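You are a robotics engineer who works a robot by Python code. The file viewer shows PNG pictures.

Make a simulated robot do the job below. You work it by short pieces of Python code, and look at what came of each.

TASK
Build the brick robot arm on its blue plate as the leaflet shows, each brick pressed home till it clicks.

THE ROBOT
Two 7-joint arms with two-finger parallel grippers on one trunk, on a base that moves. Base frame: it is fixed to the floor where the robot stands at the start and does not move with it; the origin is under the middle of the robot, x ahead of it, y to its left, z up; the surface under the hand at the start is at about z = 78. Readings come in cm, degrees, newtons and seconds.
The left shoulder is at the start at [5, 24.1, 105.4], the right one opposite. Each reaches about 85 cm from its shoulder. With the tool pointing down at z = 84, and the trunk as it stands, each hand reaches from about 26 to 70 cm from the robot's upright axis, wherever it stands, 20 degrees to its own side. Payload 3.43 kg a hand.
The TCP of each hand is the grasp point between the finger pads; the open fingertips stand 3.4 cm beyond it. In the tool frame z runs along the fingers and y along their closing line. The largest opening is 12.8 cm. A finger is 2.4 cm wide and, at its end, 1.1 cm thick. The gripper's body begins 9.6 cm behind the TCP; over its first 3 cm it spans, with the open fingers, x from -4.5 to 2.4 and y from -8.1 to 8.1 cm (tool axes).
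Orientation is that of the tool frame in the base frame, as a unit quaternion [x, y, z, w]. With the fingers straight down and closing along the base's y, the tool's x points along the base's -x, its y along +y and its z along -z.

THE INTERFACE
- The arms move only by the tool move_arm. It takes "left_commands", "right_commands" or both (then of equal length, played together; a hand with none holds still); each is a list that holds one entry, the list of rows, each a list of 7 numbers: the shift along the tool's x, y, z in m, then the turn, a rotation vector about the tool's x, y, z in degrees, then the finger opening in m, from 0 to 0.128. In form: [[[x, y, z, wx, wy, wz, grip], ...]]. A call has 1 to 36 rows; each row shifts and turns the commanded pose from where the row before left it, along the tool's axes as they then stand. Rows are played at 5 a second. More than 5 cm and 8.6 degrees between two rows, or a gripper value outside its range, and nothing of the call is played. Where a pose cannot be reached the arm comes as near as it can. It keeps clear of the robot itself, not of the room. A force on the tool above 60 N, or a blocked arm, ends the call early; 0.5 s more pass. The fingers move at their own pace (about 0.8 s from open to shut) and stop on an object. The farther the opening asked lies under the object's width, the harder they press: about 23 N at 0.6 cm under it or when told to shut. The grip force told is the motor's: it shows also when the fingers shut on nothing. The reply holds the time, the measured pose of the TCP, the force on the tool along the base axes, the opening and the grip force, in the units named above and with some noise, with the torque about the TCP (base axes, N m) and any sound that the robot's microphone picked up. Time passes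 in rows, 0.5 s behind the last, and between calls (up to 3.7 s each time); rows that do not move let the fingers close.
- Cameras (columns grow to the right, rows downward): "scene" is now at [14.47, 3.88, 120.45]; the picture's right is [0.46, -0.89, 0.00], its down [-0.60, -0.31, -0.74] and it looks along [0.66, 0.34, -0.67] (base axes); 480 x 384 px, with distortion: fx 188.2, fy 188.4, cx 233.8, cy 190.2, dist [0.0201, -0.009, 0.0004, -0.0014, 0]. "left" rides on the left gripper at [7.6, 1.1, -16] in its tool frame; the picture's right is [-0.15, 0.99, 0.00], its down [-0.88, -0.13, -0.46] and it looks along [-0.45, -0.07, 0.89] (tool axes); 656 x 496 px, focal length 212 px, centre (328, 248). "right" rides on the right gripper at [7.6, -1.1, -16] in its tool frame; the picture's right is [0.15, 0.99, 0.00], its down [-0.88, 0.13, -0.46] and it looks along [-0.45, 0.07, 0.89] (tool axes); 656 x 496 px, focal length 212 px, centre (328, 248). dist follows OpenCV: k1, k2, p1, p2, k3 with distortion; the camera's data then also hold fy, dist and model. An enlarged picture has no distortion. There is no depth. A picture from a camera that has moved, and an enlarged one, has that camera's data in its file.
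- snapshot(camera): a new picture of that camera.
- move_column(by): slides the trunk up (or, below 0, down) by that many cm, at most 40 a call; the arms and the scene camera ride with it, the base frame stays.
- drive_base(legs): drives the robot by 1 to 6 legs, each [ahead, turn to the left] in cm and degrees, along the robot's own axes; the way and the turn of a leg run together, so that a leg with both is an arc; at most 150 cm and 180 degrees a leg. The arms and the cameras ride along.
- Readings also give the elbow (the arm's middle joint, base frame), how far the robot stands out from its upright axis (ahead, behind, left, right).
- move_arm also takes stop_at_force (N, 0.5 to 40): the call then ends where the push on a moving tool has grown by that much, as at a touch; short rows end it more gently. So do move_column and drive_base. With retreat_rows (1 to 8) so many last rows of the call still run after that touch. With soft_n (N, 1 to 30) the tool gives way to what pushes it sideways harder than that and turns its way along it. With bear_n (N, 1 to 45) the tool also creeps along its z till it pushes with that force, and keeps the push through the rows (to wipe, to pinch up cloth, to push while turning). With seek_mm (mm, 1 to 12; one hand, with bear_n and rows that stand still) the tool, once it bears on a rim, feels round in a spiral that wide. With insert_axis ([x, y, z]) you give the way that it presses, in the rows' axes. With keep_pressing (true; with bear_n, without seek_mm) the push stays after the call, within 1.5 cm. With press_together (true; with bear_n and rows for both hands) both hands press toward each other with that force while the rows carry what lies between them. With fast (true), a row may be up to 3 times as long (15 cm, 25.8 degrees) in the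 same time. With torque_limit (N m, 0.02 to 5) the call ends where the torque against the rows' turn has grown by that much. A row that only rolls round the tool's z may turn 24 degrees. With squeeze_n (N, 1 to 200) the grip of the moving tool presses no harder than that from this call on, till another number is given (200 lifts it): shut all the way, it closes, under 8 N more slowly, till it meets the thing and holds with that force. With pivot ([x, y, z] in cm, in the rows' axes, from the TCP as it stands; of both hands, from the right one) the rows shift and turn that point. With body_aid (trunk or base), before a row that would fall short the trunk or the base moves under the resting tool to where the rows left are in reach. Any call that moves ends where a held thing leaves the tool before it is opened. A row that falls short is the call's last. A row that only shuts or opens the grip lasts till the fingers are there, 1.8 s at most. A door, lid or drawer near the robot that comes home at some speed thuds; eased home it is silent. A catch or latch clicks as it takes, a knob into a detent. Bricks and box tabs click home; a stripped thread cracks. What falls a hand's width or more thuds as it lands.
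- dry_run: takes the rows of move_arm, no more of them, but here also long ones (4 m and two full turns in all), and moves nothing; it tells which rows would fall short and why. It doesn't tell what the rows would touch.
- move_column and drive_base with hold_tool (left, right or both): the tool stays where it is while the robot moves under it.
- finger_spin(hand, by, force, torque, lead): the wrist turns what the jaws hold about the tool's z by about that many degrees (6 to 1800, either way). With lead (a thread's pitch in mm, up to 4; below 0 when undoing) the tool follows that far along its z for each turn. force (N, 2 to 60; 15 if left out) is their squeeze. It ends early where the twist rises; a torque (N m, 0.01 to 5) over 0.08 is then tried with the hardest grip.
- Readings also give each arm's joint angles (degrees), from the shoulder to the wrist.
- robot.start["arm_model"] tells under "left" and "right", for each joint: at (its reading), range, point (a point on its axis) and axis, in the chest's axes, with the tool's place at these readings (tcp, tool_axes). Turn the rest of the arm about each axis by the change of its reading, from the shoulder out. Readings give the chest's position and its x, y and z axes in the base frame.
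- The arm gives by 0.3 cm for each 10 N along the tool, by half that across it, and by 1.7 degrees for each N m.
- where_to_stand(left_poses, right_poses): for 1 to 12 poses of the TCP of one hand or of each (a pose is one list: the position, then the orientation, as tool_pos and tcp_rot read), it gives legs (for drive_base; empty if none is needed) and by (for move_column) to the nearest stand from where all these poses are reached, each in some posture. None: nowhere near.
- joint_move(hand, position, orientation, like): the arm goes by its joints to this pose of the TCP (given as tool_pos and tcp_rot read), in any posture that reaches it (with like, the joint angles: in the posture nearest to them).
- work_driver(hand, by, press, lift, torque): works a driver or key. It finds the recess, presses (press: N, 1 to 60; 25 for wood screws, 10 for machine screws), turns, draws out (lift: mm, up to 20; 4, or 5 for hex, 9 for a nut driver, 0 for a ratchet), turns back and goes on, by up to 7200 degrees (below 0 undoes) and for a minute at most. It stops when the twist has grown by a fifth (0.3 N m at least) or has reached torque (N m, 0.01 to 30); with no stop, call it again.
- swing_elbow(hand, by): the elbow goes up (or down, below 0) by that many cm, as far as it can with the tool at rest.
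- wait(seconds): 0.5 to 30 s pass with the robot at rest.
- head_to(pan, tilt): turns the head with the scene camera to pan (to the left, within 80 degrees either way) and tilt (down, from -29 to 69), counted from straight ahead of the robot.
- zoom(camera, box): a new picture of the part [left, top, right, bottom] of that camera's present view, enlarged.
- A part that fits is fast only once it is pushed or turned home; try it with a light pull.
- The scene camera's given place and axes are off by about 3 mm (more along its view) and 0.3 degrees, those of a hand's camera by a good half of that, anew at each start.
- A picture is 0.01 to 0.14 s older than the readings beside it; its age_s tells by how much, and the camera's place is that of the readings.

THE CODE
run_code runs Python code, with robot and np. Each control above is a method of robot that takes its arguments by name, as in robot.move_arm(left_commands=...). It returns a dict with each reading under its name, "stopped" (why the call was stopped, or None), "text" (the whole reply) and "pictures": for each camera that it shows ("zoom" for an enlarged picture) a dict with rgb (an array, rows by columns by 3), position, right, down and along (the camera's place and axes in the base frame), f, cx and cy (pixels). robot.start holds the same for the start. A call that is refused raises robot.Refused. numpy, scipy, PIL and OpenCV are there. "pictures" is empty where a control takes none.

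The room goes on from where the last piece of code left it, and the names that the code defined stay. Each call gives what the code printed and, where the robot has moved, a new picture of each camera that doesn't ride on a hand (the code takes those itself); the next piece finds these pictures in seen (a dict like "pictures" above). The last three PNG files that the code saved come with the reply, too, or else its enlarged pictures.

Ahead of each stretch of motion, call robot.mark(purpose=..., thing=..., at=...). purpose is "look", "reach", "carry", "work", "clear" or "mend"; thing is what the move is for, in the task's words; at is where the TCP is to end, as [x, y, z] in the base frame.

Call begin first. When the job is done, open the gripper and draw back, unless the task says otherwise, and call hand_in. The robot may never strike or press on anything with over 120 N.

Request:
begin()

```text
The code runs in /workdir/runs/start0.
time_s: 0.0
left_tool_pos: [42.88, 43.59, 104.76]
left_tcp_rot: [-0.001, 1.0, -0.001, 0.0]
left_wrist_force: [1.1, 0.2, -0.6]
left_moment: [-0.03, 0.0, -0.01]
left_width: 12.79
left_gripper_force: 0.0
left_joint angles: [-21.5, 126.6, 31.9, 83.1, 123.2, -98.6, 12.7]
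left_elbow: [13.97, 48.18, 122.9]
right_tool_pos: [43.86, 3.93, 103.55]
right_tcp_rot: [0.0, 1.0, 0.0, -0.001]
right_wrist_force: [0.1, 0.2, -0.3]
right_moment: [0.0, 0.02, 0.02]
right_width: 12.77
right_gripper_force: 0.0
right_joint angles: [105.2, -1.1, -68.2, 68.7, 97.3, -115.2, 74.4]
right_elbow: [34.94, -21.46, 114.29]
trunk travel left (down, up): [-22.5, 17.6]
robot x, y, heading: [0.07, -0.24, -0.0]
stands out: [48.4, 28.0, 55.3, 29.7]
chest position: [0.05, -0.02, 105.32]
chest axes: [[1.0, 0.0, 0.0], [0.0, 1.0, 0.0], [0.0, 0.0, 1.0]]
head pan, tilt: [27.4, 42.4]
at 0 s; pictures: scene
```

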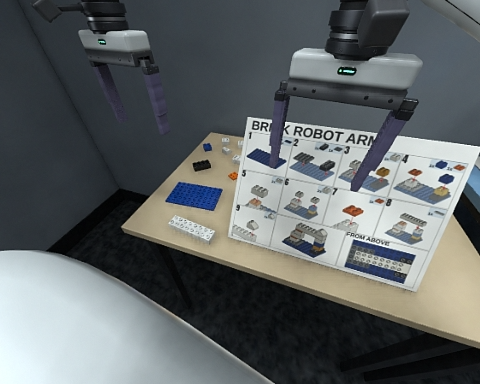

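```python
import numpy as np, cv2
from PIL import Image
print(robot.start.keys())
print({k:v for k,v in robot.start['pictures']['scene'].items() if k!='rgb'})
def save(p,name,scale=1):
    im=Image.fromarray(p['rgb'])
    if scale!=1: im=im.resize((int(im.width*scale),int(im.height*scale)),Image.LANCZOS)
    im.save(name)
z=robot.zoom(camera='scene',box=[220,105,480,305])
print({k:v for k,v in z['pictures']['zoom'].items() if k!='rgb'}, z['pictures']['zoom']['rgb'].shape)
save(z['pictures']['zoom'],'a.png')
r=robot.snapshot(camera='right'); save(r['pictures']['right'],'b.png')
r=robot.snapshot(camera='left'); save(r['pictures']['left'],'c.png')
```

```text
dict_keys(['stopped', 'text', 'time_s', 'left_tool_pos', 'left_tcp_rot', 'left_wrist_force', 'left_moment', 'left_width', 'left_gripper_force', 'left_joint angles', 'left_elbow', 'right_tool_pos', 'right_tcp_rot', 'right_wrist_force', 'right_moment', 'right_width', 'right_gripper_force', 'right_joint angles', 'right_elbow', 'trunk travel left (down, up)', 'robot x, y, heading', 'stands out', 'chest position', 'chest axes', 'head pan, tilt', 'pictures', 'arm_model'])
{'position': array([ 14.47,   3.88, 120.45]), 'right': array([ 0.4607, -0.8876,  0.    ]), 'down': array([-0.5982, -0.3104, -0.7388]), 'along': array([ 0.6558,  0.3403, -0.6739]), 'f': 188.2, 'cx': 233.8, 'cy': 190.2, 'fy': 188.4, 'dist': array([ 0.0201, -0.009 ,  0.0004, -0.0014,  0.    ]), 'model': 'radial', 'age_s': 0.042}
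{'position': array([ 14.47,   3.88, 120.45]), 'right': array([ 0.4607, -0.8876,  0.    ]), 'down': array([-0.5982, -0.3104, -0.7388]), 'along': array([ 0.6558,  0.3403, -0.6739]), 'f': 346.6, 'cx': 25.3, 'cy': 164.8, 'age_s': 0.042} (384, 480, 3)
at 0 s; pictures: a.png, b.png, c.png
```

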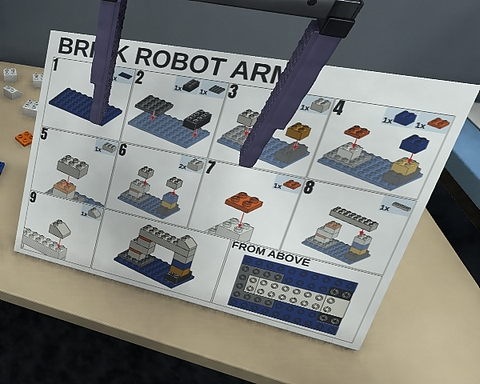

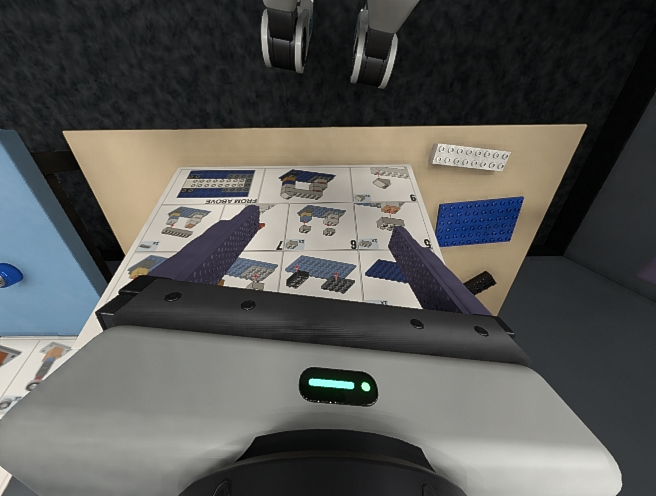

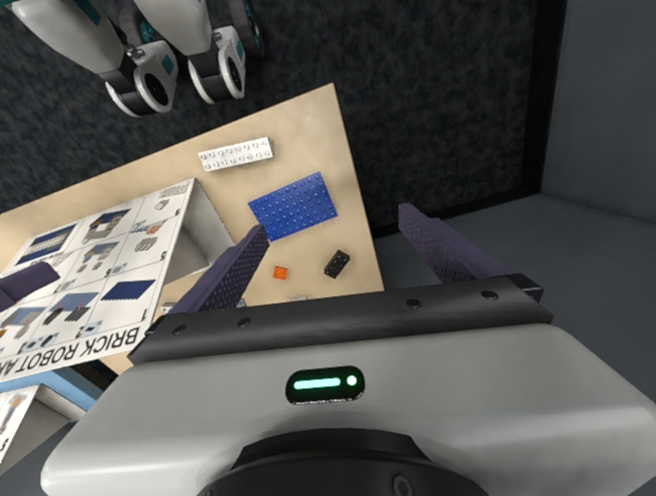

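```python
def zs(cam,box):
    return robot.zoom(camera=cam,box=box)['pictures']['zoom']
def grid(ps,name,cols=2,scale=1):
    ims=[p['rgb'] if isinstance(p,dict) else p for p in ps]
    h=max(i.shape[0] for i in ims); w=max(i.shape[1] for i in ims)
    rows=(len(ims)+cols-1)//cols
    G=np.zeros((rows*h,cols*w,3),np.uint8)
    for k,i in enumerate(ims):
        G[(k//cols)*h:(k//cols)*h+i.shape[0],(k%cols)*w:(k%cols)*w+i.shape[1]]=i
    im=Image.fromarray(G)
    if scale!=1: im=im.resize((int(im.width*scale),int(im.height*scale)),Image.LANCZOS)
    im.save(name)
def bx(cx,cy,w,ar=0.8): return [cx-w/2,cy-w*ar/2,cx+w/2,cy+w*ar/2]
A=[zs('scene',bx(268,152,60)),zs('scene',bx(314,158,60)),zs('scene',bx(366,168,70)),zs('scene',bx(428,178,76))]
grid(A,'a.png',2,1.5)
A=[zs('scene',bx(258,194,60)),zs('scene',bx(303,200,60)),zs('scene',bx(352,212,66)),zs('scene',bx(408,222,70))]
grid(A,'b.png',2,1.5)
A=[zs('scene',bx(252,225,60)),zs('scene',bx(305,238,66)),zs('scene',bx(380,258,84)),zs('scene',bx(215,160,70))]
grid(A,'c.png',2,1.5)
```

```text
at 0 s; pictures: a.png, b.png, c.png
```

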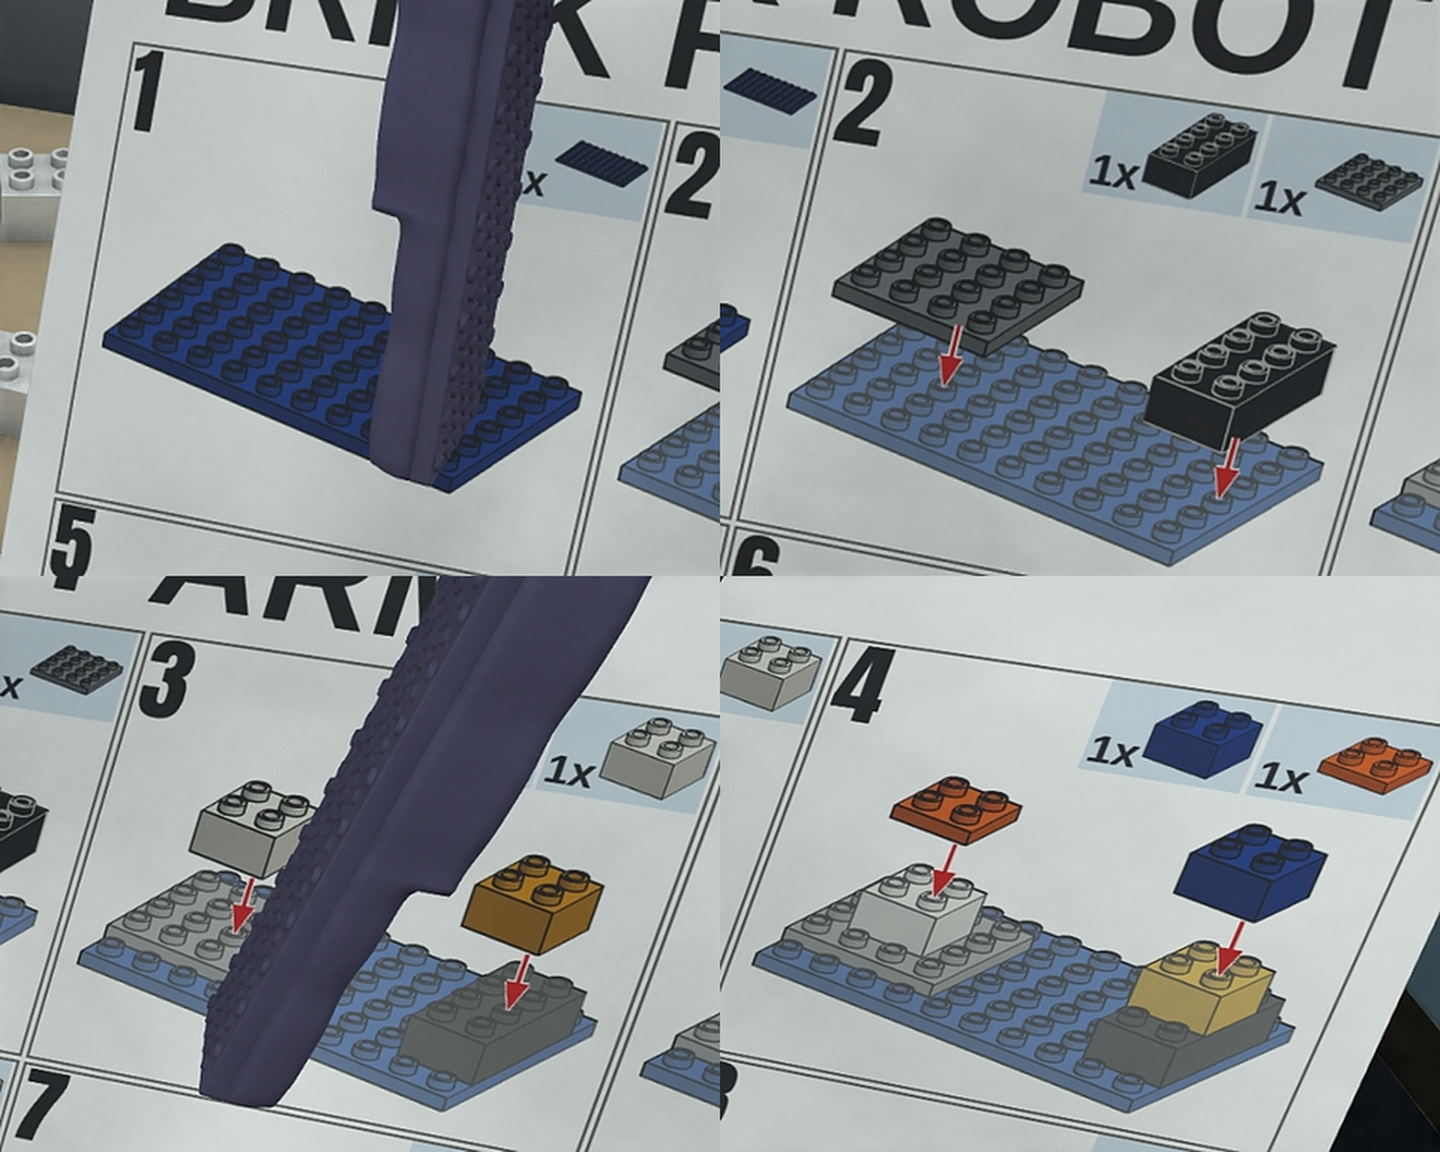

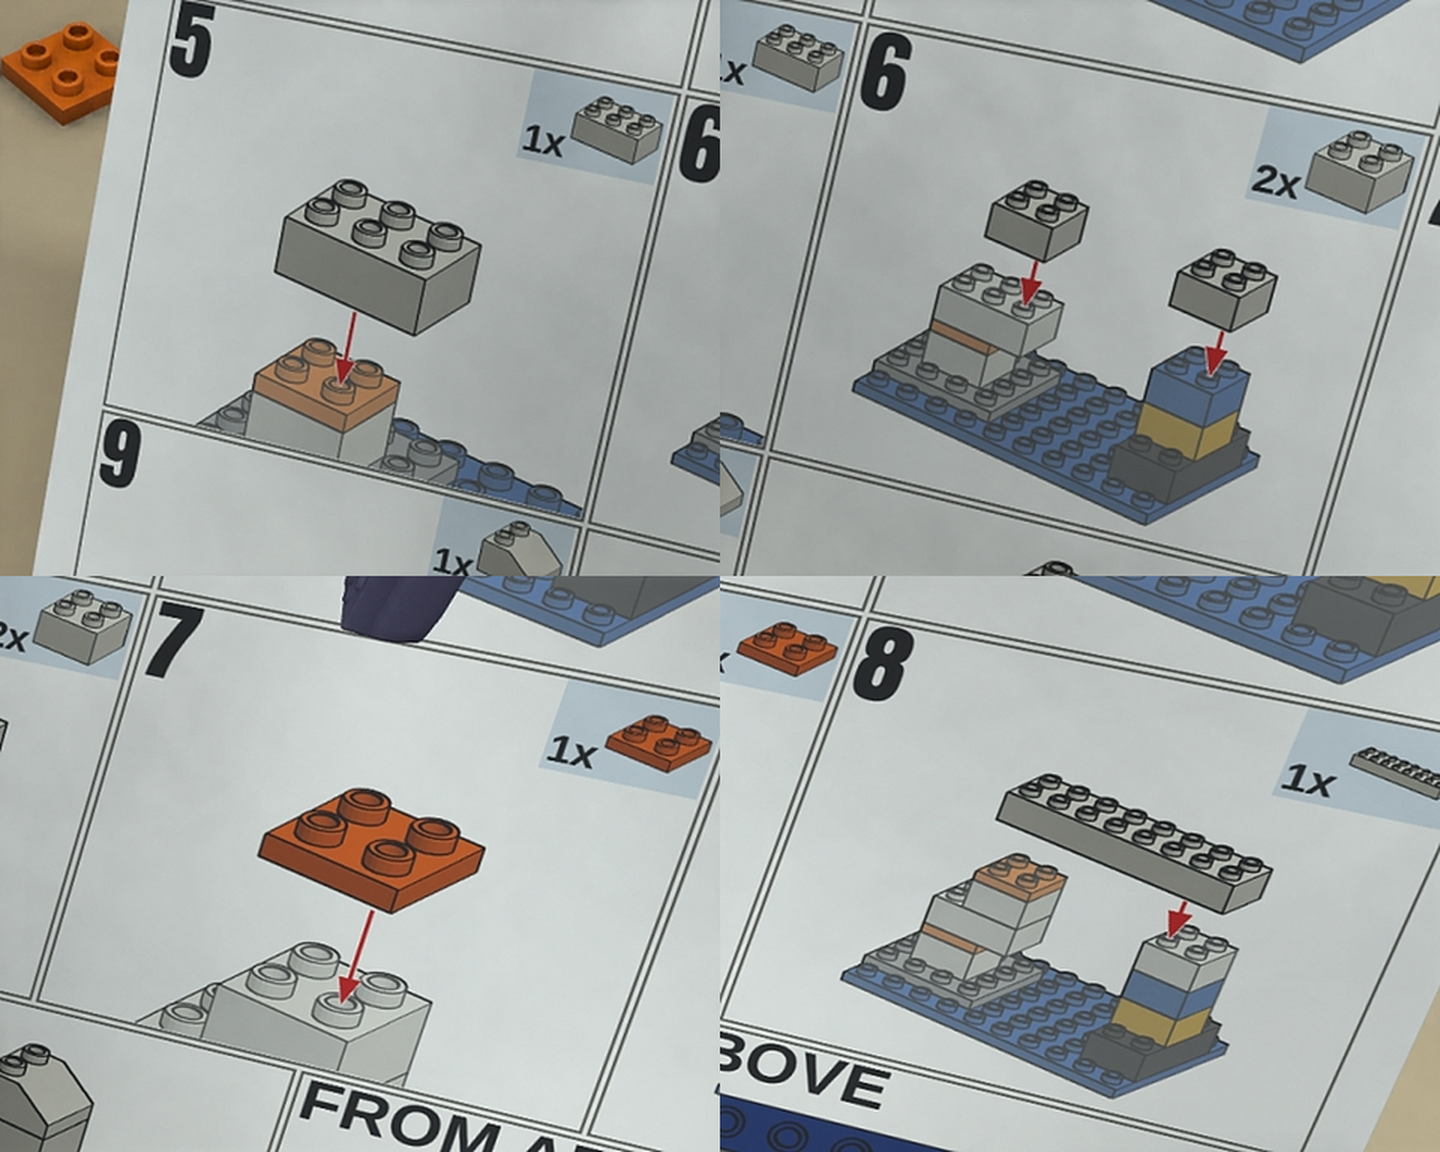

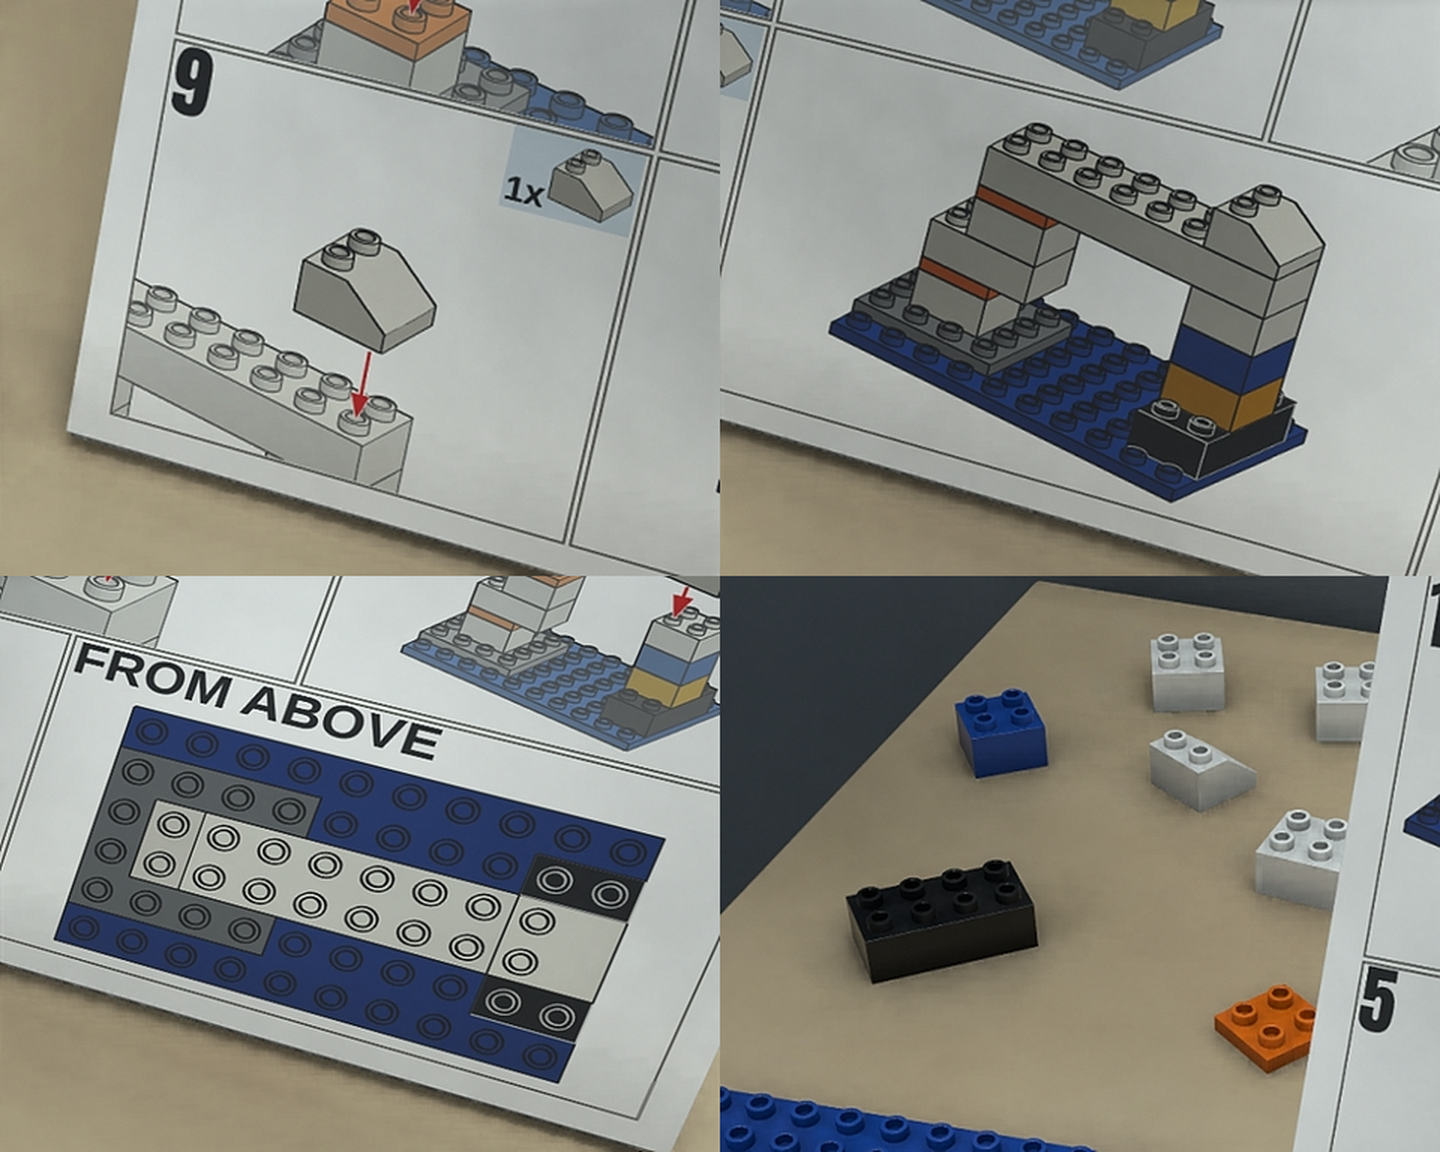

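```python
pl=robot.snapshot(camera='left')['pictures']['left']; pr=robot.snapshot(camera='right')['pictures']['right']
print({k:v for k,v in pl.items() if k!='rgb'})
z1=zs('left',[150,120,390,330]); save(z1,'a.png',1.6)
z2=zs('scene',[150,120,270,250]); save(z2,'b.png',2)
z3=zs('right',[400,130,560,310]); save(z3,'c.png',1.6)
for z in (z1,z2,z3): print({k:v for k,v in z.items() if k!='rgb'},z['rgb'].shape)
```

```text
{'position': array([ 35.39,  44.63, 120.74]), 'right': array([ 1.437e-01,  9.896e-01, -3.000e-04]), 'down': array([ 0.8807, -0.1278,  0.4561]), 'along': array([ 0.4514, -0.0658, -0.8899]), 'f': 212.2, 'cx': 328.0, 'cy': 248.0, 'age_s': 0.041}
{'position': array([ 35.39,  44.63, 120.74]), 'right': array([ 1.437e-01,  9.896e-01, -3.000e-04]), 'down': array([ 0.8807, -0.1278,  0.4561]), 'along': array([ 0.4514, -0.0658, -0.8899]), 'f': 501.3, 'cx': 465.0, 'cy': 302.3, 'age_s': 0.041} (496, 656, 3)
{'position': array([ 14.47,   3.88, 120.45]), 'right': array([ 0.4607, -0.8876,  0.    ]), 'down': array([-0.5982, -0.3104, -0.7388]), 'along': array([ 0.6558,  0.3403, -0.6739]), 'f': 557.6, 'cx': 309.7, 'cy': 207.3, 'age_s': 0.042} (384, 480, 3)
{'position': array([ 36.41,   2.88, 119.51]), 'right': array([-1.466e-01,  9.892e-01, -3.000e-04]), 'down': array([0.8806, 0.1306, 0.4556]), 'along': array([ 0.4507,  0.0665, -0.8902]), 'f': 584.8, 'cx': -90.8, 'cy': 325.2, 'age_s': 0.031} (496, 656, 3)
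at 0 s; pictures: a.png, b.png, c.png
```

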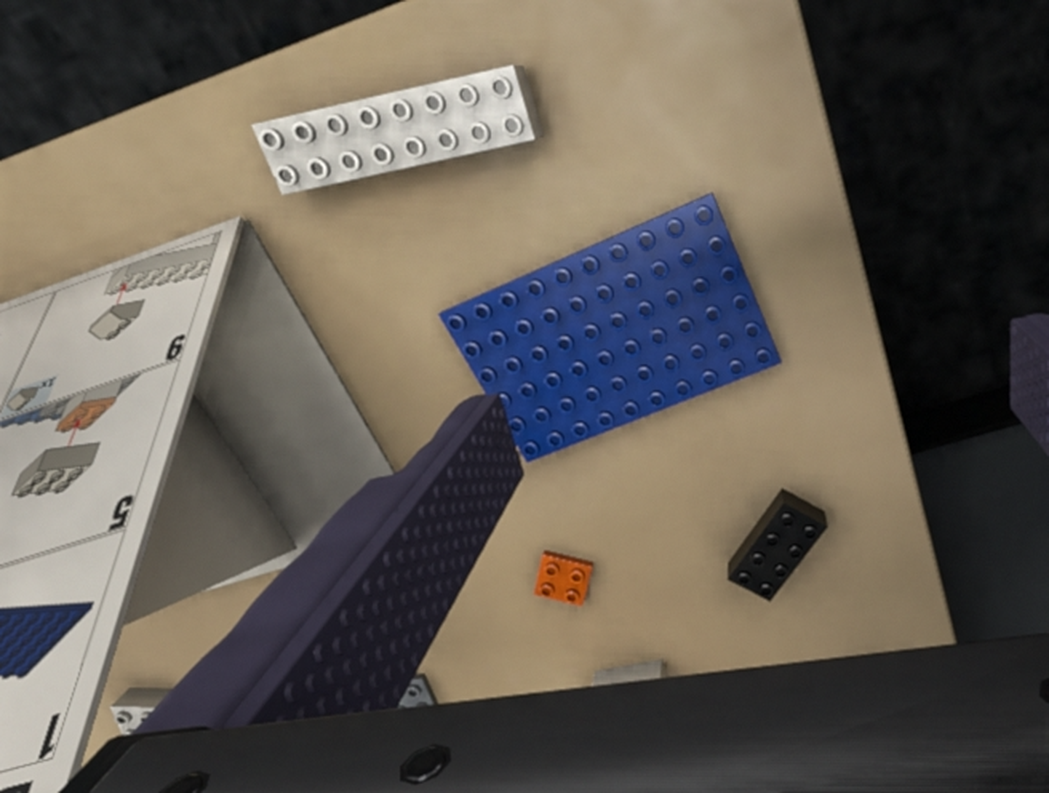

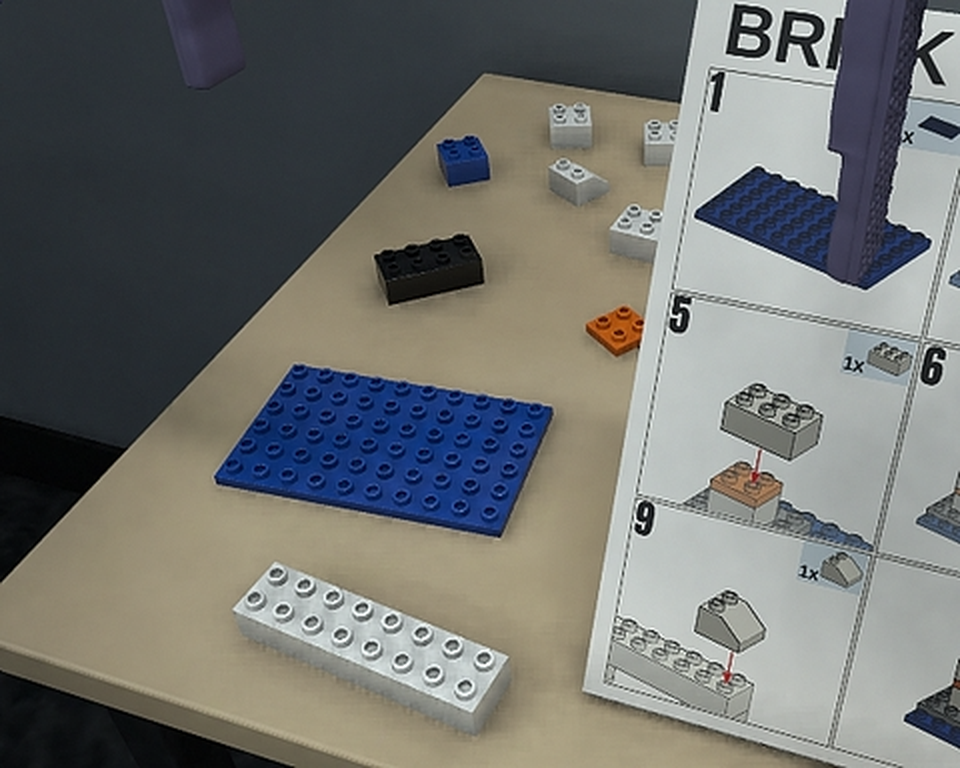

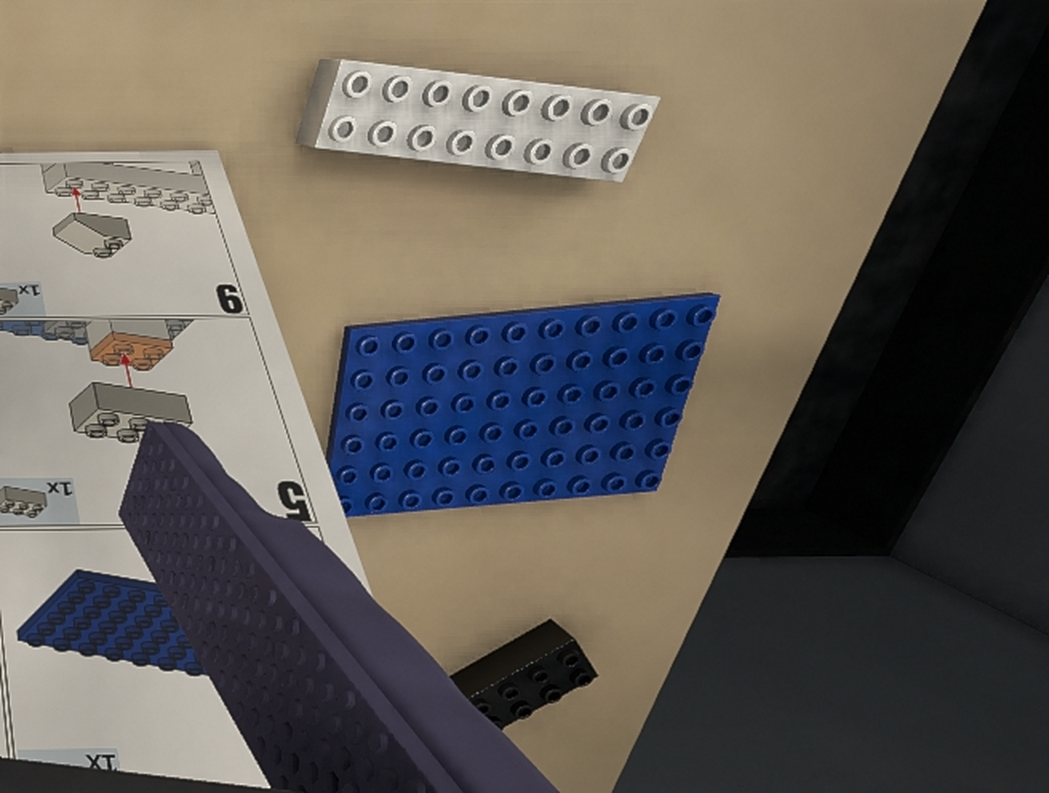

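```python
from scipy.spatial.transform import Rotation as Rot
from scipy.optimize import least_squares
np.set_printoptions(precision=3,suppress=True,linewidth=160)
def ray(p,u,v):
    if 'dist' in p:
        K=np.array([[p['f'],0,p['cx']],[0,p['fy'],p['cy']],[0,0,1]])
        x,y=cv2.undistortPoints(np.array([[[u,v]]],float),K,p['dist'])[0,0]
    else:
        x=(u-p['cx'])/p['f']; y=(v-p['cy'])/p['f']
    d=p['along']+x*p['right']+y*p['down']
    return np.array(p['position'],float),d/np.linalg.norm(d)
def onz(p,u,v,z):
    o,d=ray(p,u,v); return o+d*(z-o[2])/d[2]
def proj(p,P):
    P=np.atleast_2d(P)-p['position']
    x=P@p['right']/(P@p['along']); y=P@p['down']/(P@p['along'])
    return np.stack([p['cx']+p['f']*x,p['cy']+p['f']*y],1)
def tri(obs):
    A=np.zeros((3,3));b=np.zeros(3);L=[]
    for p,u,v in obs:
        o,d=ray(p,u,v);M=np.eye(3)-np.outer(d,d);A+=M;b+=M@o;L.append((o,M))
    X=np.linalg.solve(A,b)
    return X,[round(float(np.linalg.norm(M@(X-o))),2) for o,M in L]
def o1(u,v):return (z1,u/1.6,v/1.6)
def o2(u,v):return (z2,u/2,v/2)
def o3(u,v):return (z3,u/1.6,v/1.6)
for n,ob in dict(plate_nl=[o1(713,193),o2(216,478),o3(719,294)],plate_nr=[o1(440,313),o2(502,528),o3(346,326)],plate_fl=[o1(780,362),o2(294,365),o3(657,490)],plate_fr=[o1(527,461),o2(552,407)],
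   w_nl=[o1(515,66),o2(233,609),o3(659,97)],w_nr=[o1(252,124),o2(474,710),o3(338,60)],w_fr=[o1(282,194),o2(509,658),o3(316,147)],leaf=[o1(243,218),o2(583,691),o3(218,151)]).items():
    print(n,*tri(ob))
ps=robot.start['pictures']['scene']
for n,uv in dict(t_nl=(121,229),t_fl=(211,132),t_n=(470,347),leafL=(228,237),leafR=(417,291)).items(): print(n,onz(ps,*uv,78))
for n,uv in dict(black=(428,258),blue=(463,150),wA=(570,113),wB=(662,130),slope=(572,175),wC=(640,218),orange=(622,325)).items(): print(n,onz(z2,uv[0]/2,uv[1]/2,80 if n!='orange' else 78.6))
for n,uv in dict(gray=(420,690),wD=(130,715),leafback=(290,568)).items(): print(n,onz(z1,uv[0]/1.6,uv[1]/1.6,79))
print('leaf top L',tri([(ps,248,117),(pl,*[0,0])]) if 0 else '')
```

```text
plate_nl [40.802 42.043 78.221] [0.4, 0.54, 0.17]
plate_nr [44.658 26.511 78.217] [0.34, 0.52, 0.29]
plate_fl [50.035 44.332 78.29 ] [0.35, 0.46, 0.12]
plate_fr [53.951 28.91  78.25 ] [0.32, 0.32]
w_nl [33.896 34.126 79.692] [0.36, 0.47, 0.18]
w_nr [34.454 21.34  79.795] [0.34, 0.41, 0.2]
w_fr [37.519 21.521 79.757] [0.23, 0.31, 0.11]
leaf [38.346 18.293 78.335] [0.2, 0.3, 0.17]
t_nl [27.86  45.268 78.   ]
t_fl [89.124 55.561 78.   ]
t_n [ 38.76  -30.335  78.   ]
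leafL [38.901 18.27  78.   ]
leafR [ 45.715 -23.299  78.   ]
black [61.346 41.923 80.   ]
blue [73.945 47.561 80.   ]
wA [82.485 43.431 80.   ]
wB [83.314 36.017 80.   ]
slope [74.516 38.798 80.   ]
wC [71.744 32.051 80.   ]
orange [62.476 28.612 78.6  ]
gray [68.886 17.697 79.   ]
wD [68.17 -2.73 79.  ]
leafback [58.33  12.926 79.   ]
leaf top L
at 0 s; pictures: none, as the robot has not moved
```

```python
for n,uv in dict(wall_l1=(52,256),wall_l2=(120,203),wall_b=(140,205),legfoot=(187,308)).items(): print(n,onz(ps,*uv,0))
for n,uv in dict(wheelR=(285,70),wheelL=(372,86)).items(): print(n,onz(pr,*uv,8))
for n,uv in dict(wall=(525,200),wall2=(545,0),wall3=(380,238),wheel1=(150,112),wheel2=(222,100)).items(): print(n,onz(pl,*uv,0))
print(robot.start['arm_model']['left'])
def quat(yaw):
    return (Rot.from_euler('z',yaw,degrees=True)*Rot.from_quat([0,1,0,0])).as_quat()
P=[[47,35,83,*quat(14)],[82.5,43.4,81.3,*quat(30)],[83.3,36,81.3,*quat(30)],[74,47.5,81.3,*quat(20)],[69,17,81.3,*quat(0)],[36,28,81.3,*quat(90)]]
P=[[float(x) for x in p] for p in P]
print(robot.where_to_stand(left_poses=P)['text'])
print(robot.where_to_stand(left_poses=P+[[68,-3,81.3,0,1,0,0]])['text'])
save(zs('right',[200,0,460,130]),'a.png',1.3)
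save(zs('left',[0,0,330,200]),'b.png',1.3)
save(zs('left',[0,180,260,440]),'c.png',1.5)
```

```text
wall_l1 [ 16.003 143.763   0.   ]
wall_l2 [ 70.965 145.621  -0.   ]
wall_b [ 77.211 128.288   0.   ]
legfoot [32.735 42.852  0.   ]
wheelR [ 13.774 -18.461   8.   ]
wheelL [13.715 18.363  8.   ]
wall [ 82.258 151.814   0.   ]
wall2 [ -1.168 137.569   0.   ]
wall3 [94.353 68.835  0.   ]
wheel1 [ 11.529 -38.522  -0.   ]
wheel2 [11.936 -2.452  0.   ]
{'at': [-21.45, 126.6, 31.85, 83.14, 123.16, -98.56, 12.73], 'range': [[-66.0, 170.0], [-23.0, 147.0], [-147.0, 147.0], [2.0, 144.0], [-164.0, 164.0], [-115.0, 115.0], [-172.0, 172.0]], 'point': [[5.0, 17.68, 0.0], [5.0, 24.12, 0.0], [7.03, 31.58, 5.16], [13.65, 48.37, 17.37], [23.12, 47.96, 19.89], [42.8, 43.54, 22.93], [42.8, 43.54, 17.43]], 'axis': [[0.0, -1.0, 0.0], [0.9307, 0.0, -0.3657], [-0.2181, -0.8028, -0.555], [0.2418, 0.5065, -0.8276], [-0.9648, 0.2166, -0.1493], [-0.219, -0.9757, -0.0003], [-0.0005, -0.0002, 1.0]], 'slides': [False, False, False, False, False, False, False], 'tcp': [42.81, 43.55, -0.67], 'tool_axes': [[-1.0, -0.0013, -0.0005], [-0.0013, 1.0, 0.0002], [0.0005, 0.0002, -1.0]]}
legs: [[0.0, 68.2], [80.78, 0.0], [0.0, -158.2]]
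by: 10.0
legs: None
by: None
at 0 s; pictures: scene, a.png, b.png, c.png
```

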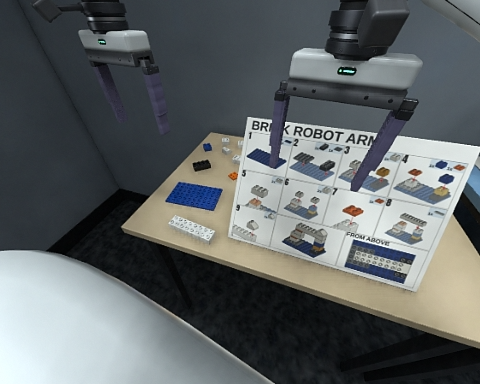

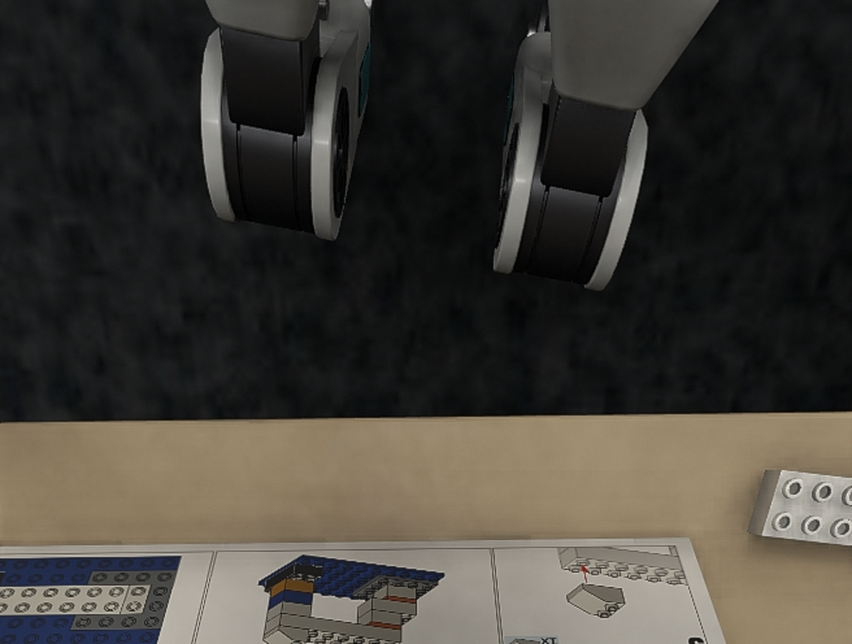

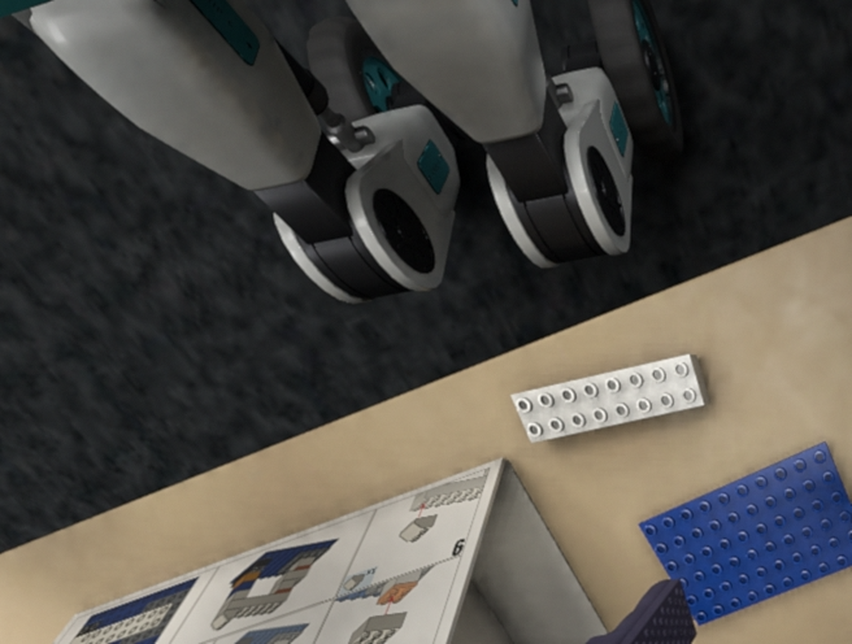

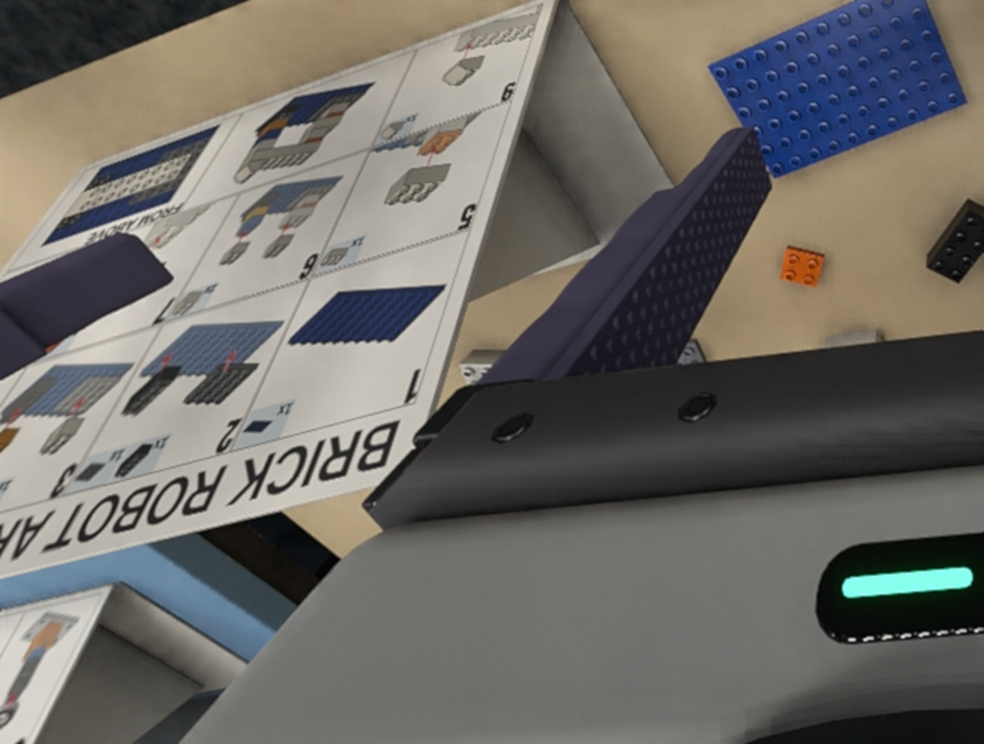

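```python
def stand(res):
    if res.get('legs') is None: return None
    x,y,h=robot.start['robot x, y, heading']
    for a,t in res['legs']:
        x+=a*np.cos(np.radians(h+t/2));y+=a*np.sin(np.radians(h+t/2));h+=t
    return np.round([x,y,h],1),res['by']
def PP(*L): return [[float(v) for v in (x,y,z,*quat(a))] for x,y,z,a in L]
for L in [[(83,36,81.3,20)],[(82.5,43.4,81.3,20)],[(74,47.5,81.3,20)],[(69,17,81.3,0)],[(68,-3,81.3,0)],[(83,20,81.3,0)],[(83,0,81.3,0)],[(83,36,81.3,20),(47,35,83,14)]]:
    print(L,'L',stand(robot.where_to_stand(left_poses=PP(*L))),'R',stand(robot.where_to_stand(right_poses=PP(*L))))
print(robot.start['arm_model']['right'])
# knees
zr=zs('right',[200,0,460,130]); zl=zs('left',[0,0,330,200])
for n,a,b in [('kneeL outer low',(598,290),(627,252)),('kneeL thigh tip outer',(640,108),(535,135)),('kneeL thigh tip inner',(553,95),(478,142)),('kneeR thigh tip inner',(308,38),(308,178)),('kneeR thigh tip outer',(220,26),(255,190))]:
    print(n,*tri([(zr,a[0]/1.3,a[1]/1.3),(zl,b[0]/1.3,b[1]/1.3)]))
```

```text
[(83, 36, 81.3, 20)] L (array([  7.6,  22.3, -60. ]), 0.0) R (array([37.6, 74.7,  0. ]), 0.0)
[(82.5, 43.4, 81.3, 20)] L (array([  7.6,  22.3, -60. ]), 0.0) R (array([30.1, 74.8,  0. ]), 0.0)
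[(74, 47.5, 81.3, 20)] L (array([ 15.1,   7.3, -15. ]), 0.0) R (array([22.6, 74.8,  0. ]), 0.0)
[(69, 17, 81.3, 0)] L (array([15.1, -7.7,  0. ]), 0.0) R (array([15.1, 14.8, 15. ]), 0.0)
[(68, -3, 81.3, 0)] L (array([ 15.1,  -0.2, -15. ]), 0.0) R (array([15.1, 14.8,  0. ]), 0.0)
[(83, 20, 81.3, 0)] L (array([ 15.1,  -0.2, -60. ]), -10.0) R (array([15.1, -0.2, 90. ]), -10.0)
[(83, 0, 81.3, 0)] L (array([ 15.1,  -0.2, -60. ]), -10.0) R (array([15.1, -7.7, 60. ]), -10.0)
[(83, 36, 81.3, 20), (47, 35, 83, 14)] L (array([ 15.1,  -0.2, -60. ]), -10.0) R (array([37.5, 82.3,  0. ]), 0.0)
{'at': [105.16, -1.08, -68.16, 68.74, 97.31, -115.17, 74.4], 'range': [[-66.0, 170.0], [-23.0, 147.0], [-147.0, 147.0], [2.0, 144.0], [-164.0, 164.0], [-115.0, 115.0], [-172.0, 172.0]], 'point': [[5.0, -17.67, 0.0], [5.0, -24.11, 0.0], [13.97, -23.94, 2.43], [34.69, -21.68, 8.82], [38.91, -13.95, 13.13], [43.87, 3.84, 21.8], [43.88, 3.84, 16.3]], 'axis': [[0.0, -1.0, 0.0], [0.2616, 0.0, -0.9652], [0.965, 0.0188, 0.2615], [-0.2361, -0.372, 0.8977], [0.2435, 0.8717, 0.4252], [0.9631, -0.2691, 0.0001], [0.0001, -0.0001, -1.0]], 'slides': [False, False, False, False, False, False, False], 'tcp': [43.88, 3.84, -1.8], 'tool_axes': [[-1.0, 0.0001, -0.0001], [0.0001, 1.0, -0.0001], [0.0001, -0.0001, -1.0]]}
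kneeL outer low [19.127 18.134 34.573] [0.13, 0.13]
kneeL thigh tip outer [10.547 16.02  47.551] [0.1, 0.1]
kneeL thigh tip inner [10.017  9.4   46.119] [0.16, 0.16]
kneeR thigh tip inner [10.122 -9.507 46.706] [0.1, 0.1]
kneeR thigh tip outer [ 10.108 -16.214  46.04 ] [0.0, 0.0]
at 0 s; pictures: scene, 044_zoom.png, 045_zoom.png
```

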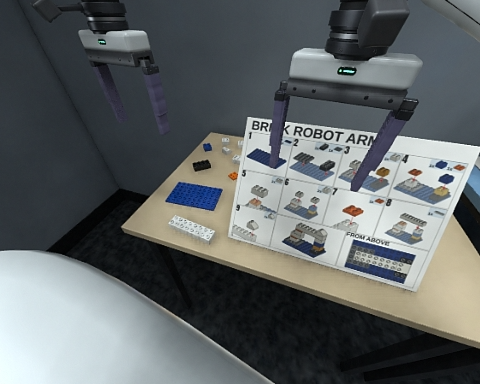

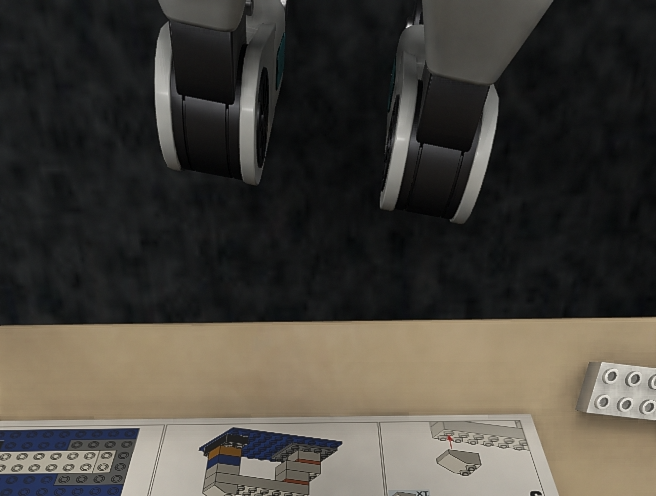

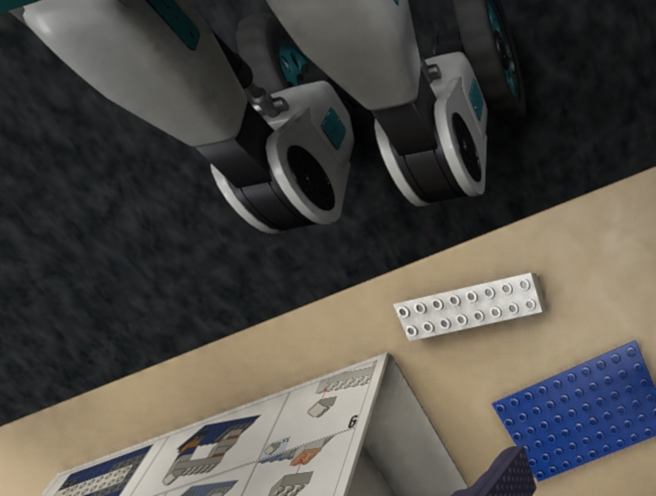

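```python
zt=zs('scene',[220,105,480,305])
BL=np.array([38.4,18.3,78.3]); BR=onz(zt,359,350,78.3); print(BR,np.linalg.norm(BR-BL))
e=(BR-BL)/np.linalg.norm(BR-BL)
for uv,B in (((52,30),BL),((477,85),BR)):
    o,d=ray(zt,*uv); t=((B-o)@e)/(d@e); T=o+t*d; print('top',T,np.linalg.norm(T-B))
zl2=zs('left',[0,180,260,440])
print(tri([(zt,52,30),(zl2,365/1.5,487/1.5)]))
for n,uv in dict(back=(598,245),back2=(470,300),wD1=(462,366),wD2=(472,350),gray=(700,340),tablecorner=(285,513),tableedge=(340,560)).items():
    print(n,onz(zl2,uv[0]/1.5,uv[1]/1.5,78),onz(zl2,uv[0]/1.5,uv[1]/1.5,79.8))
AM=robot.start['arm_model']
def fk(side,q):
    m=AM[side]; R=np.eye(3); t=np.zeros(3); pts=[]
    for i in range(7):
        p=np.array(m['point'][i]); a=np.array(m['axis'][i]); a=a/np.linalg.norm(a)
        pts.append(R@p+t)
        Ri=Rot.from_rotvec(a*np.radians(q[i]-m['at'][i])).as_matrix()
        t=R@(p-Ri@p)+t; R=R@Ri
    return R@np.array(m['tcp'])+t, R@np.array(m['tool_axes']).T, np.array(pts)
print(fk('left',AM['left']['at']))
save(zs('left',[100,260,240,370]),'a.png',1.3)
```

```text
[ 45.223 -22.945  78.3  ] 41.805755907660824
top [ 54.777  21.009 103.586] 30.24793749372868
top [ 60.067 -20.489 103.97 ] 29.75435989655866
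(array([ 52.514,  19.922, 104.849]), [0.3, 0.3])
back [57.666 12.956 78.   ] [56.728 14.29  79.8  ]
back2 [61.412 -0.27  78.   ] [60.316  1.621 79.8  ]
wD1 [68.376 -4.707 78.   ] [66.987 -2.629 79.8  ]
wD2 [66.711 -2.852 78.   ] [65.392 -0.853 79.8  ]
gray [68.565 18.068 78.   ] [67.168 19.187 79.8  ]
tablecorner [ 85.234 -34.07   78.   ] [ 83.135 -30.756  79.8  ]
tableedge [ 93.731 -33.043  78.   ] [ 91.274 -29.772  79.8  ]
(array([42.81, 43.55, -0.67]), array([[-1.   , -0.001,  0.001],
       [-0.001,  1.   ,  0.   ],
       [-0.001,  0.   , -1.   ]]), array([[ 5.  , 17.68,  0.  ],
       [ 5.  , 24.12,  0.  ],
       [ 7.03, 31.58,  5.16],
       [13.65, 48.37, 17.37],
       [23.12, 47.96, 19.89],
       [42.8 , 43.54, 22.93],
       [42.8 , 43.54, 17.43]]))
at 0 s; pictures: a.png
```

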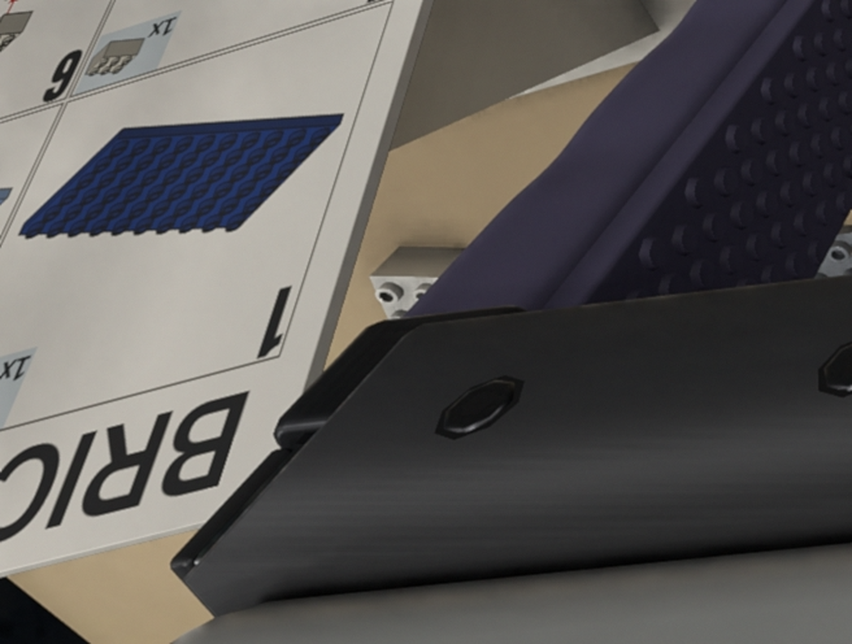

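```python
from scipy.spatial.transform import Slerp
r=robot.snapshot(camera='left'); print(r.keys()); print(r['text'])
for i in range(4):
    p=robot.snapshot(camera='left')['pictures']['left']; print(p['position'],p['along'],p['right'])
ST=dict(robot.start)
def upd(r):
    for k,v in r.items():
        if k not in('pictures','text'): ST[k]=v
    return r
def Rd(yaw): return Rot.from_euler('z',yaw,degrees=True)*Rot.from_quat([0,1,0,0])
def pose(h): return np.array(ST[h+'_tool_pos'],float),Rot.from_quat(ST[h+'_tcp_rot'])
def yawof(R):
    m=R.as_matrix(); return np.degrees(np.arctan2(-m[1,0],-m[0,0]))
def rows_from(p0,R0,seq):
    rows=[]
    for p,R,g in seq:
        d=R0.inv().apply(p-p0)/100; w=(R0.inv()*R).as_rotvec(degrees=True)
        rows.append([float(x) for x in (*d,*w,min(max(g/100,0),0.128))]); p0,R0=p,R
    return rows
a=onz(z1,783/1.6,507/1.6,79.9); 
for uv in [(783,507),(826,526),(770,600),(728,578)]: print(onz(z1,uv[0]/1.6,uv[1]/1.6,79.7))
p0,R0=pose('left')
for yaw in (45,-135,-45):
    print(yaw,robot.dry_run(left_commands=[rows_from(p0,R0,[(np.array([57,41,103.]),Rd(yaw/3),9),(np.array([61.3,41.9,90.]),Rd(yaw),9),(np.array([61.3,41.9,81.6]),Rd(yaw),9)])])['text'])
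```

```text
dict_keys(['stopped', 'text', 'taken', 'pictures'])
taken
[ 35.39  44.63 120.74] [ 0.451 -0.066 -0.89 ] [ 0.144  0.99  -0.   ]
[ 35.39  44.63 120.74] [ 0.451 -0.066 -0.89 ] [ 0.144  0.99  -0.   ]
[ 35.39  44.63 120.74] [ 0.451 -0.066 -0.89 ] [ 0.144  0.99  -0.   ]
[ 35.39  44.63 120.74] [ 0.451 -0.066 -0.89 ] [ 0.144  0.99  -0.   ]
[58.048 43.628 79.7  ]
[59.684 45.987 79.7  ]
[64.474 42.027 79.7  ]
[62.485 39.694 79.7  ]
45 left hand would fall short: row 2, 3 (row 2: joint 1, 2 at its end (1 is at the shoulder); short by 3.4 cm and 8.0 degrees; another posture of the arm reaches the last pose; with body_aid the robot looks for a place from which the rows are in reach)
-135 left hand would fall short: row 2, 3 (row 2: joint 1, 2 at its end (1 is at the shoulder); short by 2.5 cm and 16.0 degrees; another posture of the arm reaches the last pose; with body_aid the robot looks for a place from which the rows are in reach)
-45 left hand would fall short: row 2, 3 (row 2: joint 1, 2 at its end (1 is at the shoulder); short by 3.4 cm and 8.0 degrees; another posture of the arm reaches the last pose; with body_aid the robot looks for a place from which the rows are in reach)
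at 0 s; pictures: scene
```

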